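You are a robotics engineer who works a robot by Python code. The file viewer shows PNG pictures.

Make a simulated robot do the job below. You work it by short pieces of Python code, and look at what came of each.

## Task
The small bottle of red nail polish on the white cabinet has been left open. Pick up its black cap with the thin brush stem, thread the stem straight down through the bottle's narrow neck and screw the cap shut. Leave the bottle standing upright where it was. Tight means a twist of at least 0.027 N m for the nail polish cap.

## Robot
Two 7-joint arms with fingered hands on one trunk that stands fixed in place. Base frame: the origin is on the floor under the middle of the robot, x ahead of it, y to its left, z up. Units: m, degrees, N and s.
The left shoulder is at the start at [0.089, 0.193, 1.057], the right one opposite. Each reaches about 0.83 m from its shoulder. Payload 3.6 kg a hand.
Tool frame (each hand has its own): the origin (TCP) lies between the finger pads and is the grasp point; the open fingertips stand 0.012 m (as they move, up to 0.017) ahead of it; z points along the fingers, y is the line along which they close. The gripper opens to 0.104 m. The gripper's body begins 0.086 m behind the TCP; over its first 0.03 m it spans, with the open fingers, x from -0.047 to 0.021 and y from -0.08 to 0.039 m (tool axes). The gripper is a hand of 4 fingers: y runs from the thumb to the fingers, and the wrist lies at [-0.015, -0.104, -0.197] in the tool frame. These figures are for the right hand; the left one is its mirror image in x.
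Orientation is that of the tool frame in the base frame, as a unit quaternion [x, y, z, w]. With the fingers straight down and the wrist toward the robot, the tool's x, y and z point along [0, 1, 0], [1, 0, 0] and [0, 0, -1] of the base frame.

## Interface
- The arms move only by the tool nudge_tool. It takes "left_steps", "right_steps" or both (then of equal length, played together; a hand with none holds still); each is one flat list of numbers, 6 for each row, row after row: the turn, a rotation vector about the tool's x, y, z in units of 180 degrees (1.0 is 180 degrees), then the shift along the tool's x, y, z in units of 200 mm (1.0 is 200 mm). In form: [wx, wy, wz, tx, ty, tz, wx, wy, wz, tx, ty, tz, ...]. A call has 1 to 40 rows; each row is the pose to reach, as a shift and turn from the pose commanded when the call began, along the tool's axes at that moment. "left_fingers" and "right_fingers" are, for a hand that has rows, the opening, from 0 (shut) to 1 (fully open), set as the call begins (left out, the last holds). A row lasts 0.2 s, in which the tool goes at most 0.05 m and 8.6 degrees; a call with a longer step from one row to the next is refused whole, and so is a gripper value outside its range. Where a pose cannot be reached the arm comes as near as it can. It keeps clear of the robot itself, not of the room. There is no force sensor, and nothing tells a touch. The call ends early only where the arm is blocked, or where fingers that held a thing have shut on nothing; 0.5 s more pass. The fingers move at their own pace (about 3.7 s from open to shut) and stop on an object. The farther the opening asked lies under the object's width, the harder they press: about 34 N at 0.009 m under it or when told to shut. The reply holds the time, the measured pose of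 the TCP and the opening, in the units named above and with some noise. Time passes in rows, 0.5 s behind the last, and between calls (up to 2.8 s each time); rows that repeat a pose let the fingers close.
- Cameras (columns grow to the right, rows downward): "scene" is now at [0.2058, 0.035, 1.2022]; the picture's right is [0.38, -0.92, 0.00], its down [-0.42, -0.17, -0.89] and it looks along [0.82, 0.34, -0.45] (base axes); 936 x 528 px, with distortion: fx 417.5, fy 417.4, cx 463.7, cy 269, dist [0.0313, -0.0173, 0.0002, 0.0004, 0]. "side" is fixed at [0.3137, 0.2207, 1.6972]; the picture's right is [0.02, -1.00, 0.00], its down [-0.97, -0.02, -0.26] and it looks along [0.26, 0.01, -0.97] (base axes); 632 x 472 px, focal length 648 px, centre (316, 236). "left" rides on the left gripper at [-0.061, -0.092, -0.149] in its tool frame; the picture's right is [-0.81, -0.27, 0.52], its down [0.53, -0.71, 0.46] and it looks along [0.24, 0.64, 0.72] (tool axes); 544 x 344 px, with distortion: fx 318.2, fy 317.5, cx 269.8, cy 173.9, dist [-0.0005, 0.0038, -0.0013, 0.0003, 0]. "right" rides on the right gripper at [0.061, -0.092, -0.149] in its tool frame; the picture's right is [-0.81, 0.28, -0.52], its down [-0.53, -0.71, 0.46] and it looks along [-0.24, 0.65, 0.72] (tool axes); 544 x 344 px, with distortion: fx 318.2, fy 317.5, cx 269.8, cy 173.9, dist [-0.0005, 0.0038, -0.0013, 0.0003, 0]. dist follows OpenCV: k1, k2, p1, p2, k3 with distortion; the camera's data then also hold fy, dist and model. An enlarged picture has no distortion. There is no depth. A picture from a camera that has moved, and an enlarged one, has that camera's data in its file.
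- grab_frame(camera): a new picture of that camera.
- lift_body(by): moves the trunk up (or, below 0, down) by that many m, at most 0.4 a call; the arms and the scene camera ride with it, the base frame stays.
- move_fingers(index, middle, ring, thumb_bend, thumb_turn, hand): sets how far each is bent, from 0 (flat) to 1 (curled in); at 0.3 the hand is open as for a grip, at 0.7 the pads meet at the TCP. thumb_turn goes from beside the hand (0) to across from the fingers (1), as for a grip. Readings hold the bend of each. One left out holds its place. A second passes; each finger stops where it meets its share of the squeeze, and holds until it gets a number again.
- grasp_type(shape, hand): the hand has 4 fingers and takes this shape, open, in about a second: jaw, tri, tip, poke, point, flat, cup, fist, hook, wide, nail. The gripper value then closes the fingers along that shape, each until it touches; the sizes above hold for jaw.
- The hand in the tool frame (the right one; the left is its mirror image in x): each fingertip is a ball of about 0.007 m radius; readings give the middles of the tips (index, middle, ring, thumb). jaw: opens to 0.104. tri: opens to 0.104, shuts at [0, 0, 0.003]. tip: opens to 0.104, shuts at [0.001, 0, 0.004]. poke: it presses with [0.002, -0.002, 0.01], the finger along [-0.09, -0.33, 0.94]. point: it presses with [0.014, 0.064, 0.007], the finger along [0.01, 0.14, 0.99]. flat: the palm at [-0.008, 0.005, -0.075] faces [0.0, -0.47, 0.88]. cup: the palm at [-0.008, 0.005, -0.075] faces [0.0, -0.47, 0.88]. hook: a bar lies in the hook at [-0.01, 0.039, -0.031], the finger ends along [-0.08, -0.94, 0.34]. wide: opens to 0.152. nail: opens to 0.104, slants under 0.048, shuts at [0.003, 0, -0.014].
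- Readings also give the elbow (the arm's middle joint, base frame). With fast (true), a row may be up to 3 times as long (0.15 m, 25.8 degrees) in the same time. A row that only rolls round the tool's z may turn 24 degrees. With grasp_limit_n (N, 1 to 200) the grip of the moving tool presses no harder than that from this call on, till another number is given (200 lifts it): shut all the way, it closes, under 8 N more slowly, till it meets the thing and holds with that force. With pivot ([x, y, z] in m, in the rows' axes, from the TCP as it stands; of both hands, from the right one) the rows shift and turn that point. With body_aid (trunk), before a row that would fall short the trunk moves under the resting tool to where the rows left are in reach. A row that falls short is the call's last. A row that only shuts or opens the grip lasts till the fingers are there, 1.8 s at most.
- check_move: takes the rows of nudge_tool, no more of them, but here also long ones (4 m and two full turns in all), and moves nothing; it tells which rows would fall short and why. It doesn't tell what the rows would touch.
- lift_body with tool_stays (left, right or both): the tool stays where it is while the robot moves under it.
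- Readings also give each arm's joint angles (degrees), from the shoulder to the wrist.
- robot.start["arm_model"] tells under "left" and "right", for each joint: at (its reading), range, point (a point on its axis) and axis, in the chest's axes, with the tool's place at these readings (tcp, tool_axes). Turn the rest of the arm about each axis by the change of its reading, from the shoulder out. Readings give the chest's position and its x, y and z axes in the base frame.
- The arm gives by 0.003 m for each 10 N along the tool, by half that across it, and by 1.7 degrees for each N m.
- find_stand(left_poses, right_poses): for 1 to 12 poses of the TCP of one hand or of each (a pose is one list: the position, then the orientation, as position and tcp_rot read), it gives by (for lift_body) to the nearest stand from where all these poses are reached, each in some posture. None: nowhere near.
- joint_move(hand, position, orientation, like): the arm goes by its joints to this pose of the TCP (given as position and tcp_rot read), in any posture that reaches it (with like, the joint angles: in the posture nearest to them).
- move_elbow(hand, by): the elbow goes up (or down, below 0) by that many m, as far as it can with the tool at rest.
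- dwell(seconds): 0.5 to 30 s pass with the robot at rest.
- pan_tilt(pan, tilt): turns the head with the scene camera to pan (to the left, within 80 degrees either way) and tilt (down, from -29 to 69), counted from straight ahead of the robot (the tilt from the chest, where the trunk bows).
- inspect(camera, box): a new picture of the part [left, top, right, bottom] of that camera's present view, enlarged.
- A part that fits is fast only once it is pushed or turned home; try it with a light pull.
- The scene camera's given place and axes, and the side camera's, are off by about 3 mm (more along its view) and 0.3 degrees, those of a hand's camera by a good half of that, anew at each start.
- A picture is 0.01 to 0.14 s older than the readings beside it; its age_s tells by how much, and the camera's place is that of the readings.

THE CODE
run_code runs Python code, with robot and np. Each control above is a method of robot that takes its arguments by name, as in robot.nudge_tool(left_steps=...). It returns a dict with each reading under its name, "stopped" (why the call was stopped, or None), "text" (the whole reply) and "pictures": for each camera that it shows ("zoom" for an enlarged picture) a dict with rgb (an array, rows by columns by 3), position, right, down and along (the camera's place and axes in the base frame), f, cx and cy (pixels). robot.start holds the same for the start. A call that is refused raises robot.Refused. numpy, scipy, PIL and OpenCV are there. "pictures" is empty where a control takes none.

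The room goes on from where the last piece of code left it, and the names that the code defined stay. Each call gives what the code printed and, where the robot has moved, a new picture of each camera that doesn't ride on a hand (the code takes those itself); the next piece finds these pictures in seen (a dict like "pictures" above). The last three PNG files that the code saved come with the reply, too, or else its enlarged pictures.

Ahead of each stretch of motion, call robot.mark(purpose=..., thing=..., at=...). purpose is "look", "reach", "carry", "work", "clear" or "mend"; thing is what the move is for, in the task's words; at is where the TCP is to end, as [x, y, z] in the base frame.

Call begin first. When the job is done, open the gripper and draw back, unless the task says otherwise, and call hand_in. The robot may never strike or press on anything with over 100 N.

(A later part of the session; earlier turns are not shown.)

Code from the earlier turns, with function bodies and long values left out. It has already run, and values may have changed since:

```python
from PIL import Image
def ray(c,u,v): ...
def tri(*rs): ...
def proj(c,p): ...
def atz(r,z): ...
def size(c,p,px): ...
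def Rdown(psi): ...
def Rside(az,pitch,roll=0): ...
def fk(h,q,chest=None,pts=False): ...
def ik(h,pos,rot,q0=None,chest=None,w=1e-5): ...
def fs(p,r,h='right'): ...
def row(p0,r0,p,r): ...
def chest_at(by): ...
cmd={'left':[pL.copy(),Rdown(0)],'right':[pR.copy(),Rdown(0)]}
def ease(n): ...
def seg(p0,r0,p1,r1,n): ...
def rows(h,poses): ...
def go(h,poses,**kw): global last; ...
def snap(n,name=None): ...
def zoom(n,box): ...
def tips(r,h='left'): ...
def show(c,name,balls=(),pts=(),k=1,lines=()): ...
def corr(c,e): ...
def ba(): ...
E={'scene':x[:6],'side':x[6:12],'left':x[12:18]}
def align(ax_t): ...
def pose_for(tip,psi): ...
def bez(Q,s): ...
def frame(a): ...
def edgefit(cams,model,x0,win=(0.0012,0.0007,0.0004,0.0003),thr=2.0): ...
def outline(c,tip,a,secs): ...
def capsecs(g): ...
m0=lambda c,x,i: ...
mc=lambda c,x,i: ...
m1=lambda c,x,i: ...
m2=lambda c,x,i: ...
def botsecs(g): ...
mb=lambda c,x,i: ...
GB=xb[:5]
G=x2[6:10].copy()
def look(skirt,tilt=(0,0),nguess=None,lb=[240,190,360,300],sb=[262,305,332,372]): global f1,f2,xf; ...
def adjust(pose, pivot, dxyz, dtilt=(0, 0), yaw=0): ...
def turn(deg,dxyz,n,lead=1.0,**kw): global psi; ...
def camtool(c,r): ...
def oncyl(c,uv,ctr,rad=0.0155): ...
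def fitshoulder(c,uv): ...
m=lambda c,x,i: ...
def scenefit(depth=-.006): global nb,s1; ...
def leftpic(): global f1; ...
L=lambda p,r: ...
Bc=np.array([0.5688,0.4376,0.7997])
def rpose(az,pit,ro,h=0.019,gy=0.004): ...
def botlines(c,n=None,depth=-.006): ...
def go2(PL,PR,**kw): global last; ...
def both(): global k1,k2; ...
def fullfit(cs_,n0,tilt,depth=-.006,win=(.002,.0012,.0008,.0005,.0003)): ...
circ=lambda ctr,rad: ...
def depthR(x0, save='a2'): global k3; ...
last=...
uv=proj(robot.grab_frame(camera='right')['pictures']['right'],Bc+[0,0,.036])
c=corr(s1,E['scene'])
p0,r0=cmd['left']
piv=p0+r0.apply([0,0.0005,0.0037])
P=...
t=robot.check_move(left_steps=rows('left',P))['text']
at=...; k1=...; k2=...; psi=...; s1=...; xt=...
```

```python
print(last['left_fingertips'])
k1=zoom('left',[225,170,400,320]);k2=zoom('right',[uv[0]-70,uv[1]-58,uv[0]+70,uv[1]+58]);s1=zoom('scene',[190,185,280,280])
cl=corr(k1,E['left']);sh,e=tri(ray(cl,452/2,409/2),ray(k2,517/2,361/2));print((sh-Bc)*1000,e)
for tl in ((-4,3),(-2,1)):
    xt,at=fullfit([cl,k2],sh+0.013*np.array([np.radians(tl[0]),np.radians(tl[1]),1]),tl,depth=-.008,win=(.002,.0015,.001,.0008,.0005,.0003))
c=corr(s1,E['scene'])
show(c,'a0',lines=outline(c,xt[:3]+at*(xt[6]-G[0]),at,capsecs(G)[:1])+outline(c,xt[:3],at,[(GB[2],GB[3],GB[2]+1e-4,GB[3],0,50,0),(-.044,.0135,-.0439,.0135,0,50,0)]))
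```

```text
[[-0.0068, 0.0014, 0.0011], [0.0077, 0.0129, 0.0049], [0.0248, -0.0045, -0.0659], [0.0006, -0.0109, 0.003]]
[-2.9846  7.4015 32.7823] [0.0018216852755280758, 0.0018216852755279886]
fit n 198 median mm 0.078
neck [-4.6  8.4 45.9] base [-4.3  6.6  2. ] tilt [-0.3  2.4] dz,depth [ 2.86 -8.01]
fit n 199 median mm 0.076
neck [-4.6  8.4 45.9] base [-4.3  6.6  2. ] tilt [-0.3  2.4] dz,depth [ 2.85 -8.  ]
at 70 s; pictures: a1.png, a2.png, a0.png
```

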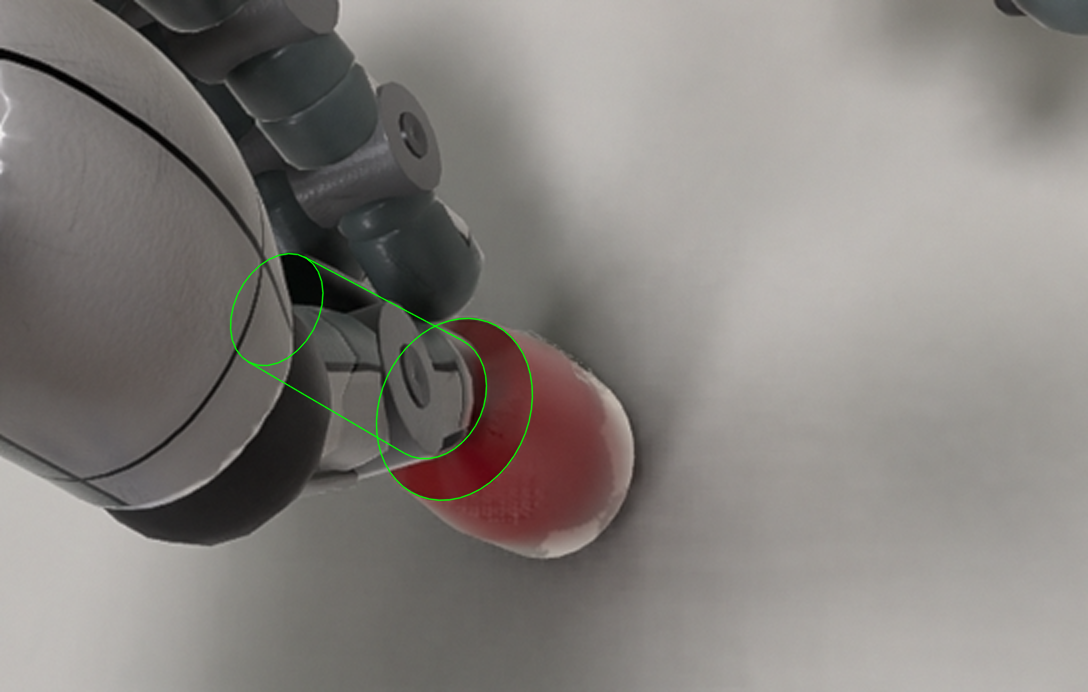

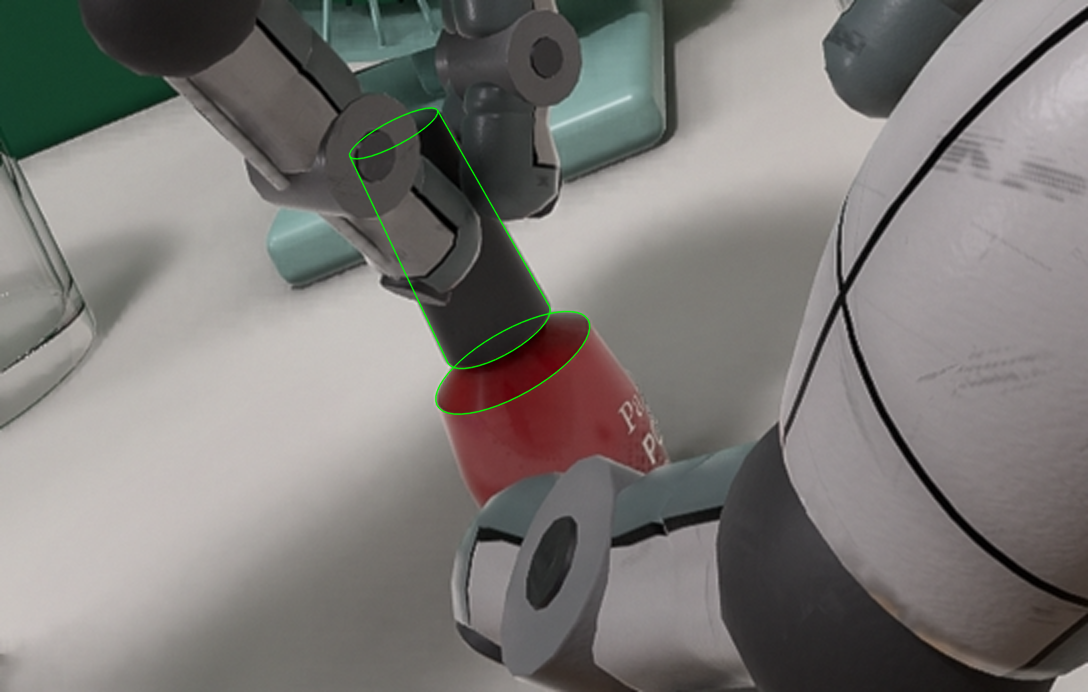

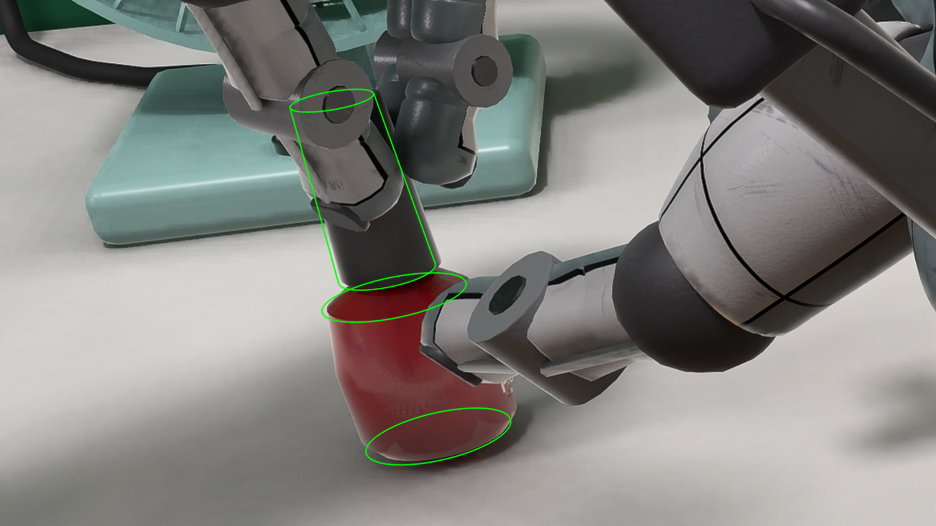

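```python
p0,r0=cmd['left'];piv=p0+r0.apply([0.008,-0.001,0.0037])
P=[adjust((p0,r0),piv,[3.3,-6.3,-1.2],(0,-1.2)),adjust((p0,r0),piv,[3.8,-7.3,-4.0],(0,-1.5))]
robot.mark(purpose='carry',thing='shut nail polish bottle, back on its spot',at=[0.571,0.431,0.863])
r=go('left',P,grasp_limit_n=6);print(r['left_fingertips'])
s1=zoom('scene',[190,185,280,280]);show(s1,'a0')
robot.mark(purpose='clear',thing='black cap of the shut bottle',at=[0.52,0.42,0.97])
r=go('left',[tuple(cmd['left'])],fingers=0.45);print(r['left_fingertips'])
k1=zoom('left',[225,170,400,320]);show(k1,'a1',k=2)
s1=zoom('scene',[190,185,280,280]);show(s1,'a2')
```

```text
t 70.4 stopped None pos [0.5703, 0.4304, 0.8647] err mm [ 1.  -0.1  3.5] rot err [ 0.22 -0.1  -0.08] w 0.0042
[[-0.0081, 0.0042, 0.0036], [0.0084, 0.0117, 0.0057], [0.025, -0.0049, -0.0629], [0.0002, -0.0114, 0.0031]]
t 72.2 stopped None pos [0.5711, 0.4303, 0.8609] err mm [ 1.8 -0.2 -0.3] rot err [ 0.03  0.05 -0.17] w 0.0449
[[-0.0091, 0.0302, 0.0048], [0.0076, 0.0295, 0.0044], [0.0241, -0.0067, -0.0545], [0.0, -0.0313, 0.0034]]
at 72 s; pictures: scene, side, a0.png, a1.png, a2.png
```

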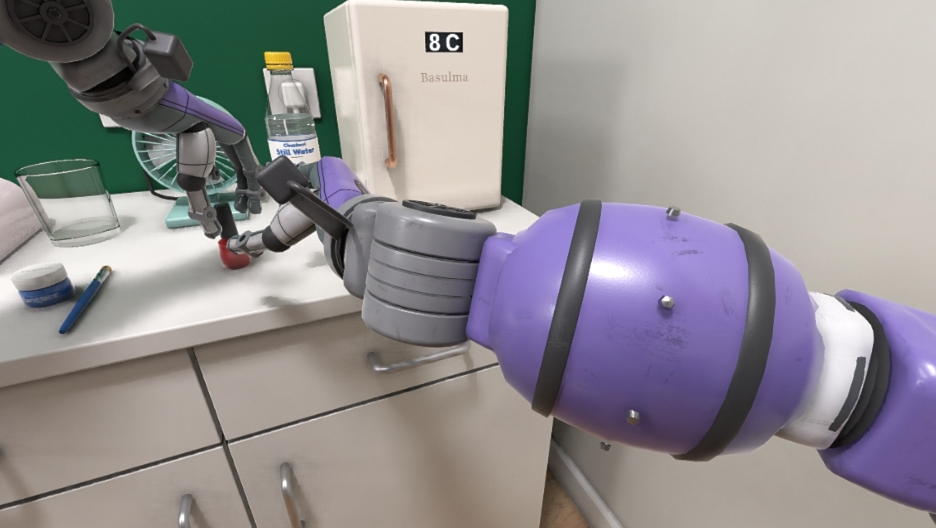

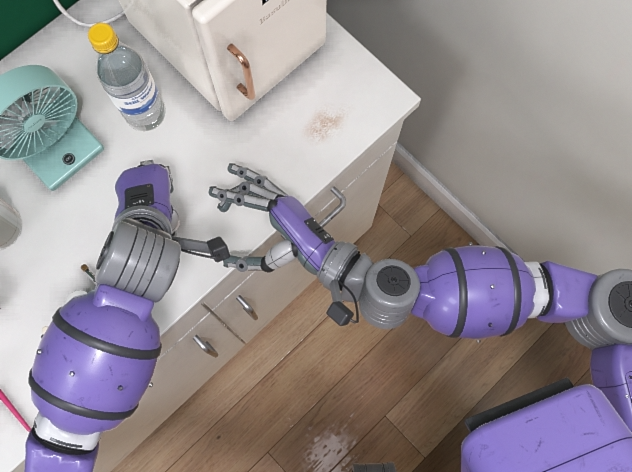

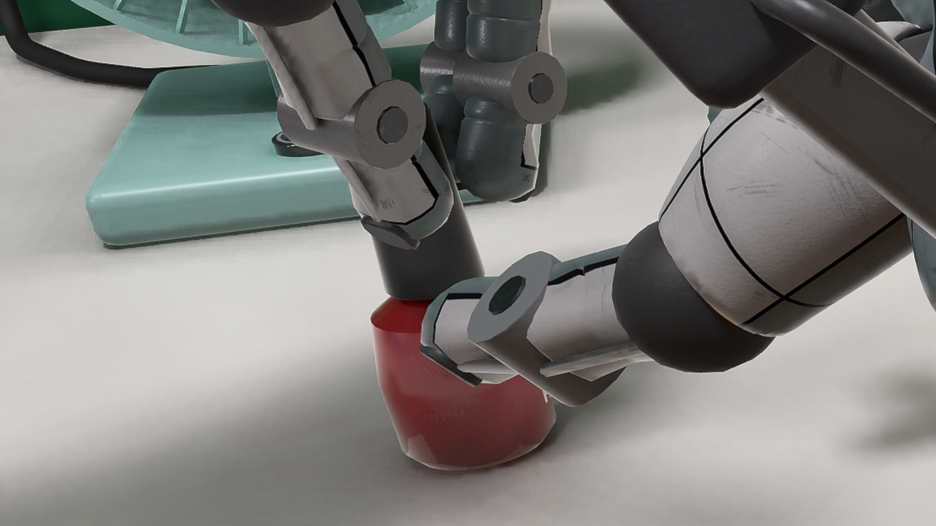

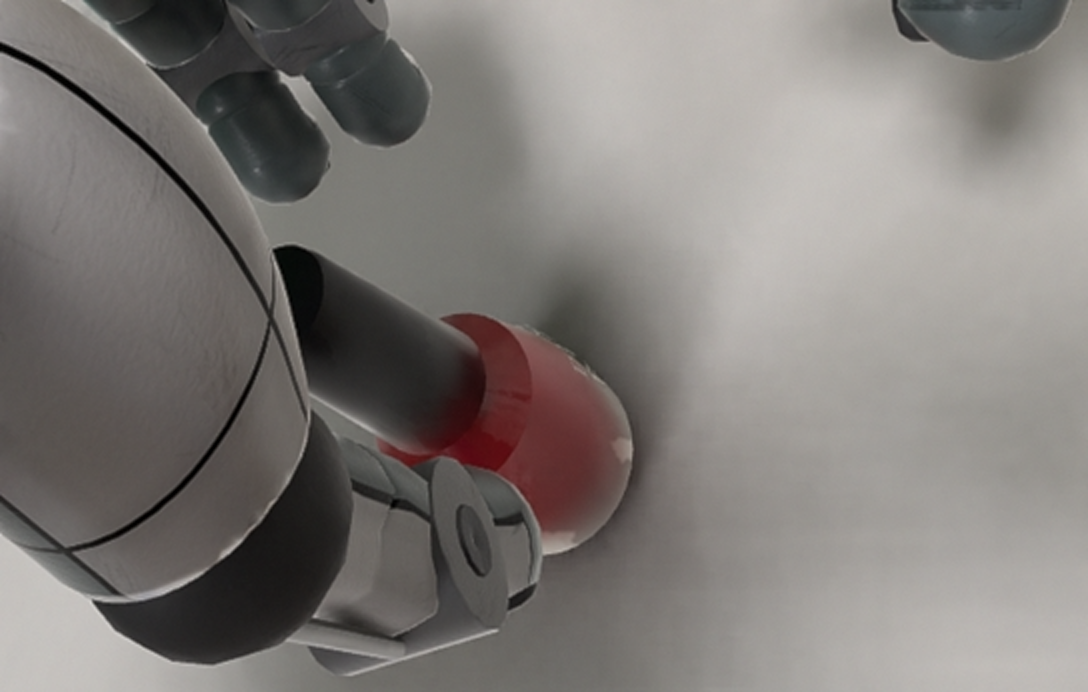

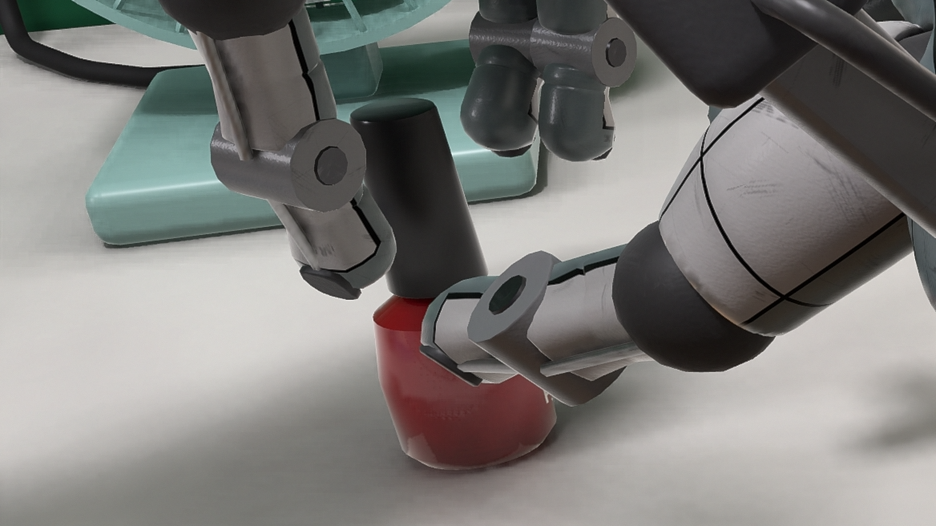

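```python
p0,r0=cmd['left'];QL=[p0,p0+[0,0,.07],p0+[-0.01,0,.10],p0+[-0.07,0.01,.11]]
PL=[(bez(QL,s),r0) for s in ease(9)]
PR=seg(*cmd['right'],cmd['right'][0]+[-0.005,-0.09,0.01],cmd['right'][1],9)
t=robot.check_move(left_steps=rows('left',PL),right_steps=rows('right',PR))['text'];print(t)
if t.startswith('every'):
    robot.mark(purpose='clear',thing='shut nail polish bottle',at=list(map(float,QL[-1])))
    r=go2(PL,PR,left_fingers=1.0,right_fingers=1.0)
s1=zoom('scene',[190,190,275,278]);s2=zoom('side',[130,180,200,245])
uv=proj(robot.grab_frame(camera='left')['pictures']['left'],Bc+[0,0,.036])
k1=zoom('left',[uv[0]-55,uv[1]-45,uv[0]+55,uv[1]+45])
xt,at=fullfit([corr(k1,E['left']),corr(s1,E['scene'])],Bc+[0,0,.044],(0,0),depth=-.008,win=(.004,.003,.002,.0015,.001,.0008,.0005,.0003))
show(s1,'a0')
```

```text
every row is in reach
left fingertips at the last pose, as now bent (base frame): [[0.532, 0.439, 0.969], [0.528, 0.456, 0.97], [0.485, 0.459, 1.027], [0.471, 0.432, 0.966]]
right fingertips at the last pose, as now bent (base frame): [[0.579, 0.27, 0.917], [0.566, 0.259, 0.893], [0.617, 0.249, 0.9], [0.496, 0.25, 0.881]]
left t 74.3 None [0.5003, 0.4409, 0.9716] [1.  0.4 0.4] [ 0.05 -0.12 -0.08] 0.0988
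right t 74.3 None [0.5263, 0.2509, 0.8923] [-0.9 -1.9  0.1] [-0.   -0.07  0.27] 0.1037
fit n 246 median mm 0.074
neck [ 1.1  0.6 43.3] base [ 1.1  0.6 -0.7] tilt [-0.   0.1] dz,depth [-0.43 -7.72]
at 74 s; pictures: scene, side, a1.png, a2.png, a0.png
```

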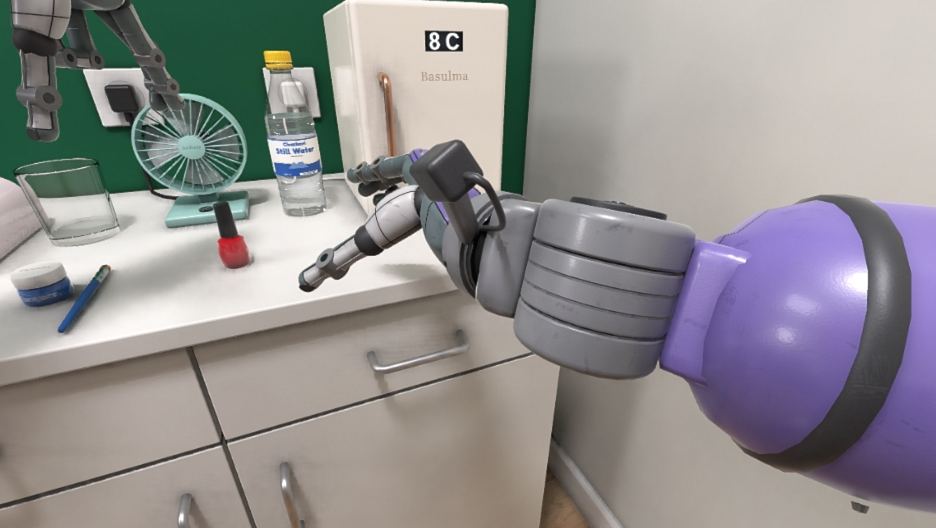

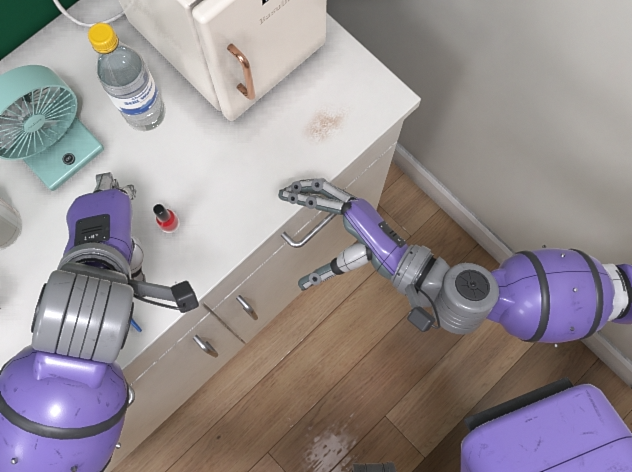

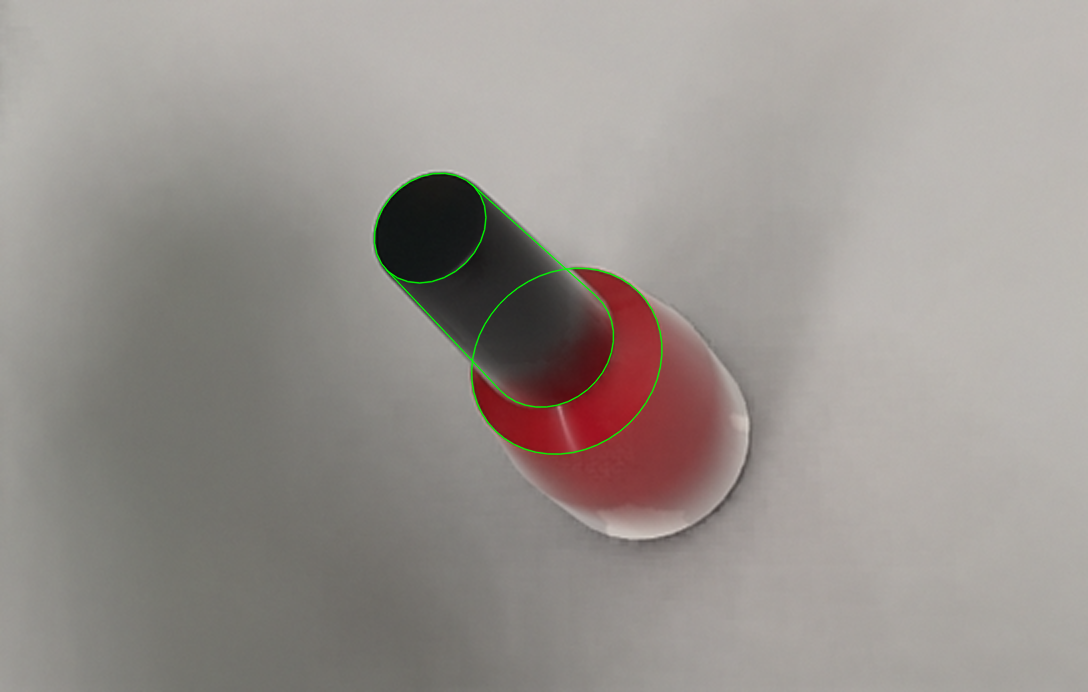

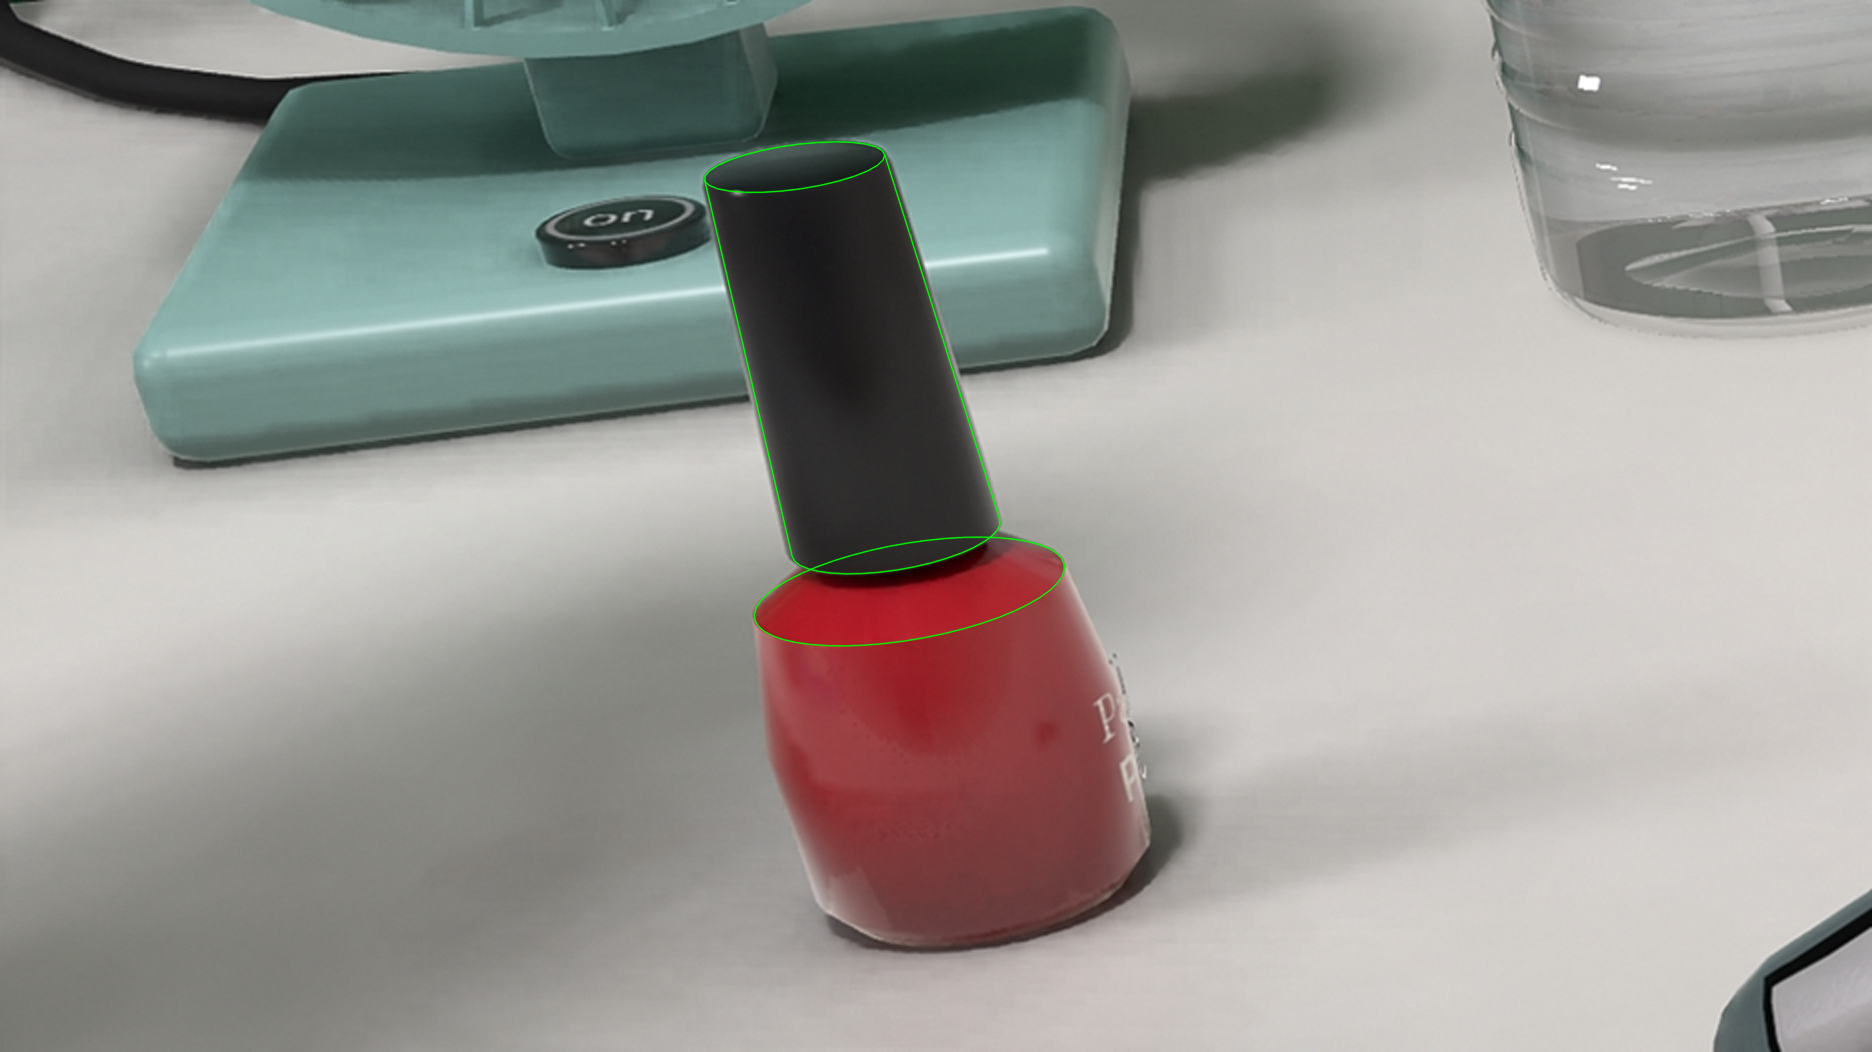

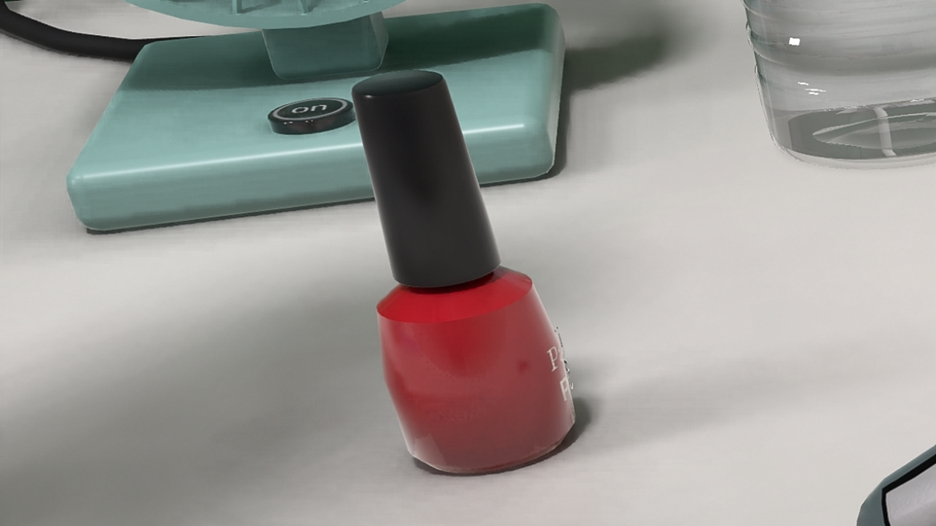

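```python
uvr=proj(robot.grab_frame(camera='right')['pictures']['right'],Bc+[0,0,.046]);print(uvr)
k2=zoom('right',[uvr[0]-36,uvr[1]-36,uvr[0]+36,uvr[1]+36])
xt2,at2=fullfit([corr(k1,E['left']),k2],xt[:3],(0,0),depth=-.008,win=(.004,.003,.002,.0015,.001,.0008,.0005,.0003))
def single(c,n0,tilt=None,t0=(0,0)):
    def m(c,x,i):
        a=np.array([x[3],x[4],.06]) if tilt is None else np.array([tilt[0],tilt[1],.06]);a=a/np.linalg.norm(a);n=n0+x[0]*c['right']+x[1]*c['down']
        return outline(c,n+a*(x[2]-G[0]),a,capsecs(G)[:1])+outline(c,n,a,[(GB[2],GB[3],GB[2]+1e-4,GB[3],40,0,0)])
    x=edgefit([c],m,[0,0,-.0079]+(list(np.radians(t0)*.06) if tilt is None else []),win=(.003,.002,.0015,.001,.0006,.0004,.0003),thr=1.5)
    return x,m(c,x,0)
for nm,c in (('right',k2),('scene',corr(s1,E['scene']))):
    for tl in (None,(0,0)):
        x,Ls=single(c,xt[:3],tl);print(nm,tl,(x*1000).round(2))
import glob,os
fs_=sorted(glob.glob('*zoom*.png'));print(fs_[-22:]);print(Image.open(fs_[-1]).info)
```

```text
[190.1134 238.8584]
fit n 263 median mm 0.069
neck [ 1.4  0.8 42.9] base [ 1.1  0.6 -1.1] tilt [0.3 0.2] dz,depth [ 0.53 -7.96]
fit n 136 median mm 0.063
right None [ 0.55 -0.45 -8.12  0.03 -0.39]
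fit n 134 median mm 0.062
right (0, 0) [ 0.59 -0.43 -8.11]
fit n 124 median mm 0.04
scene None [-0.42  0.14 -7.76  0.13  0.07]
fit n 125 median mm 0.046
scene (0, 0) [-0.42  0.13 -7.74]
[]
Traceback (most recent call last):
  File "code61", line 15, in <module>
    fs_=sorted(glob.glob('*zoom*.png'));print(fs_[-22:]);print(Image.open(fs_[-1]).info)
                                                                          ~~~^^^^
IndexError: list index out of range
at 74 s; pictures: a1.png, a2.png
```

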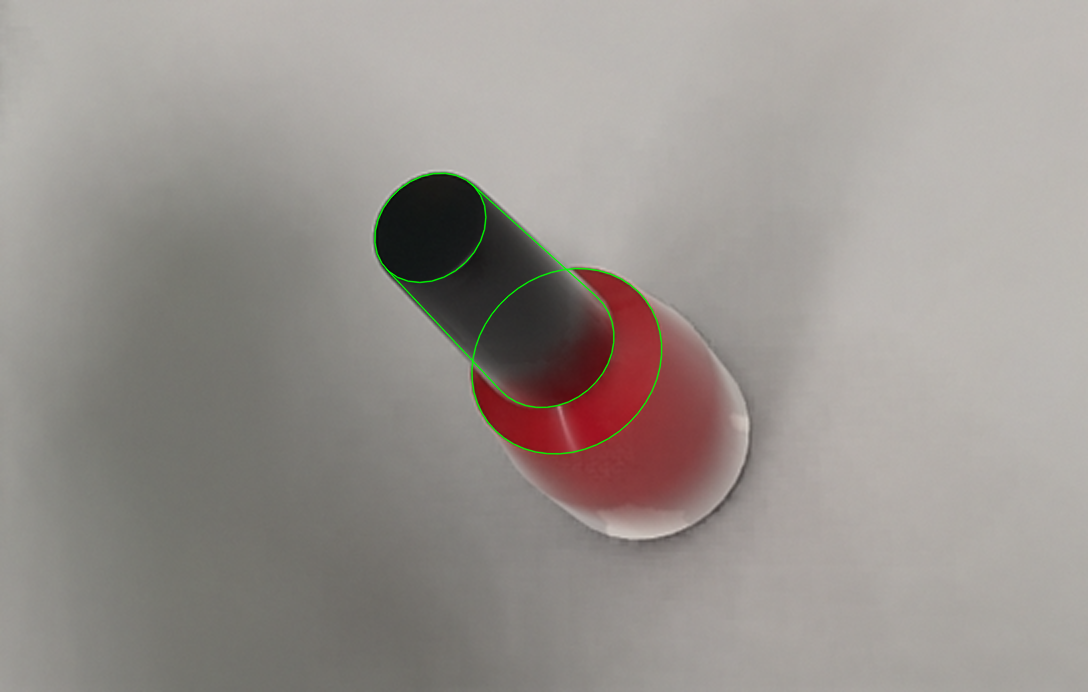

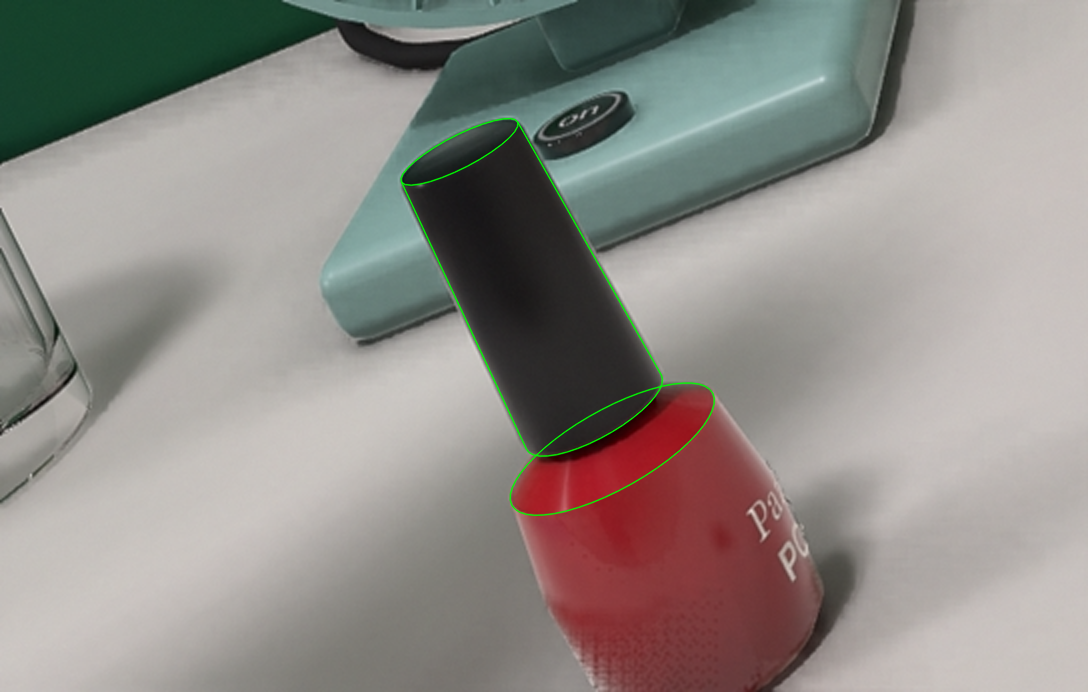

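Request:
hand_in()

```text
Handed in.
```

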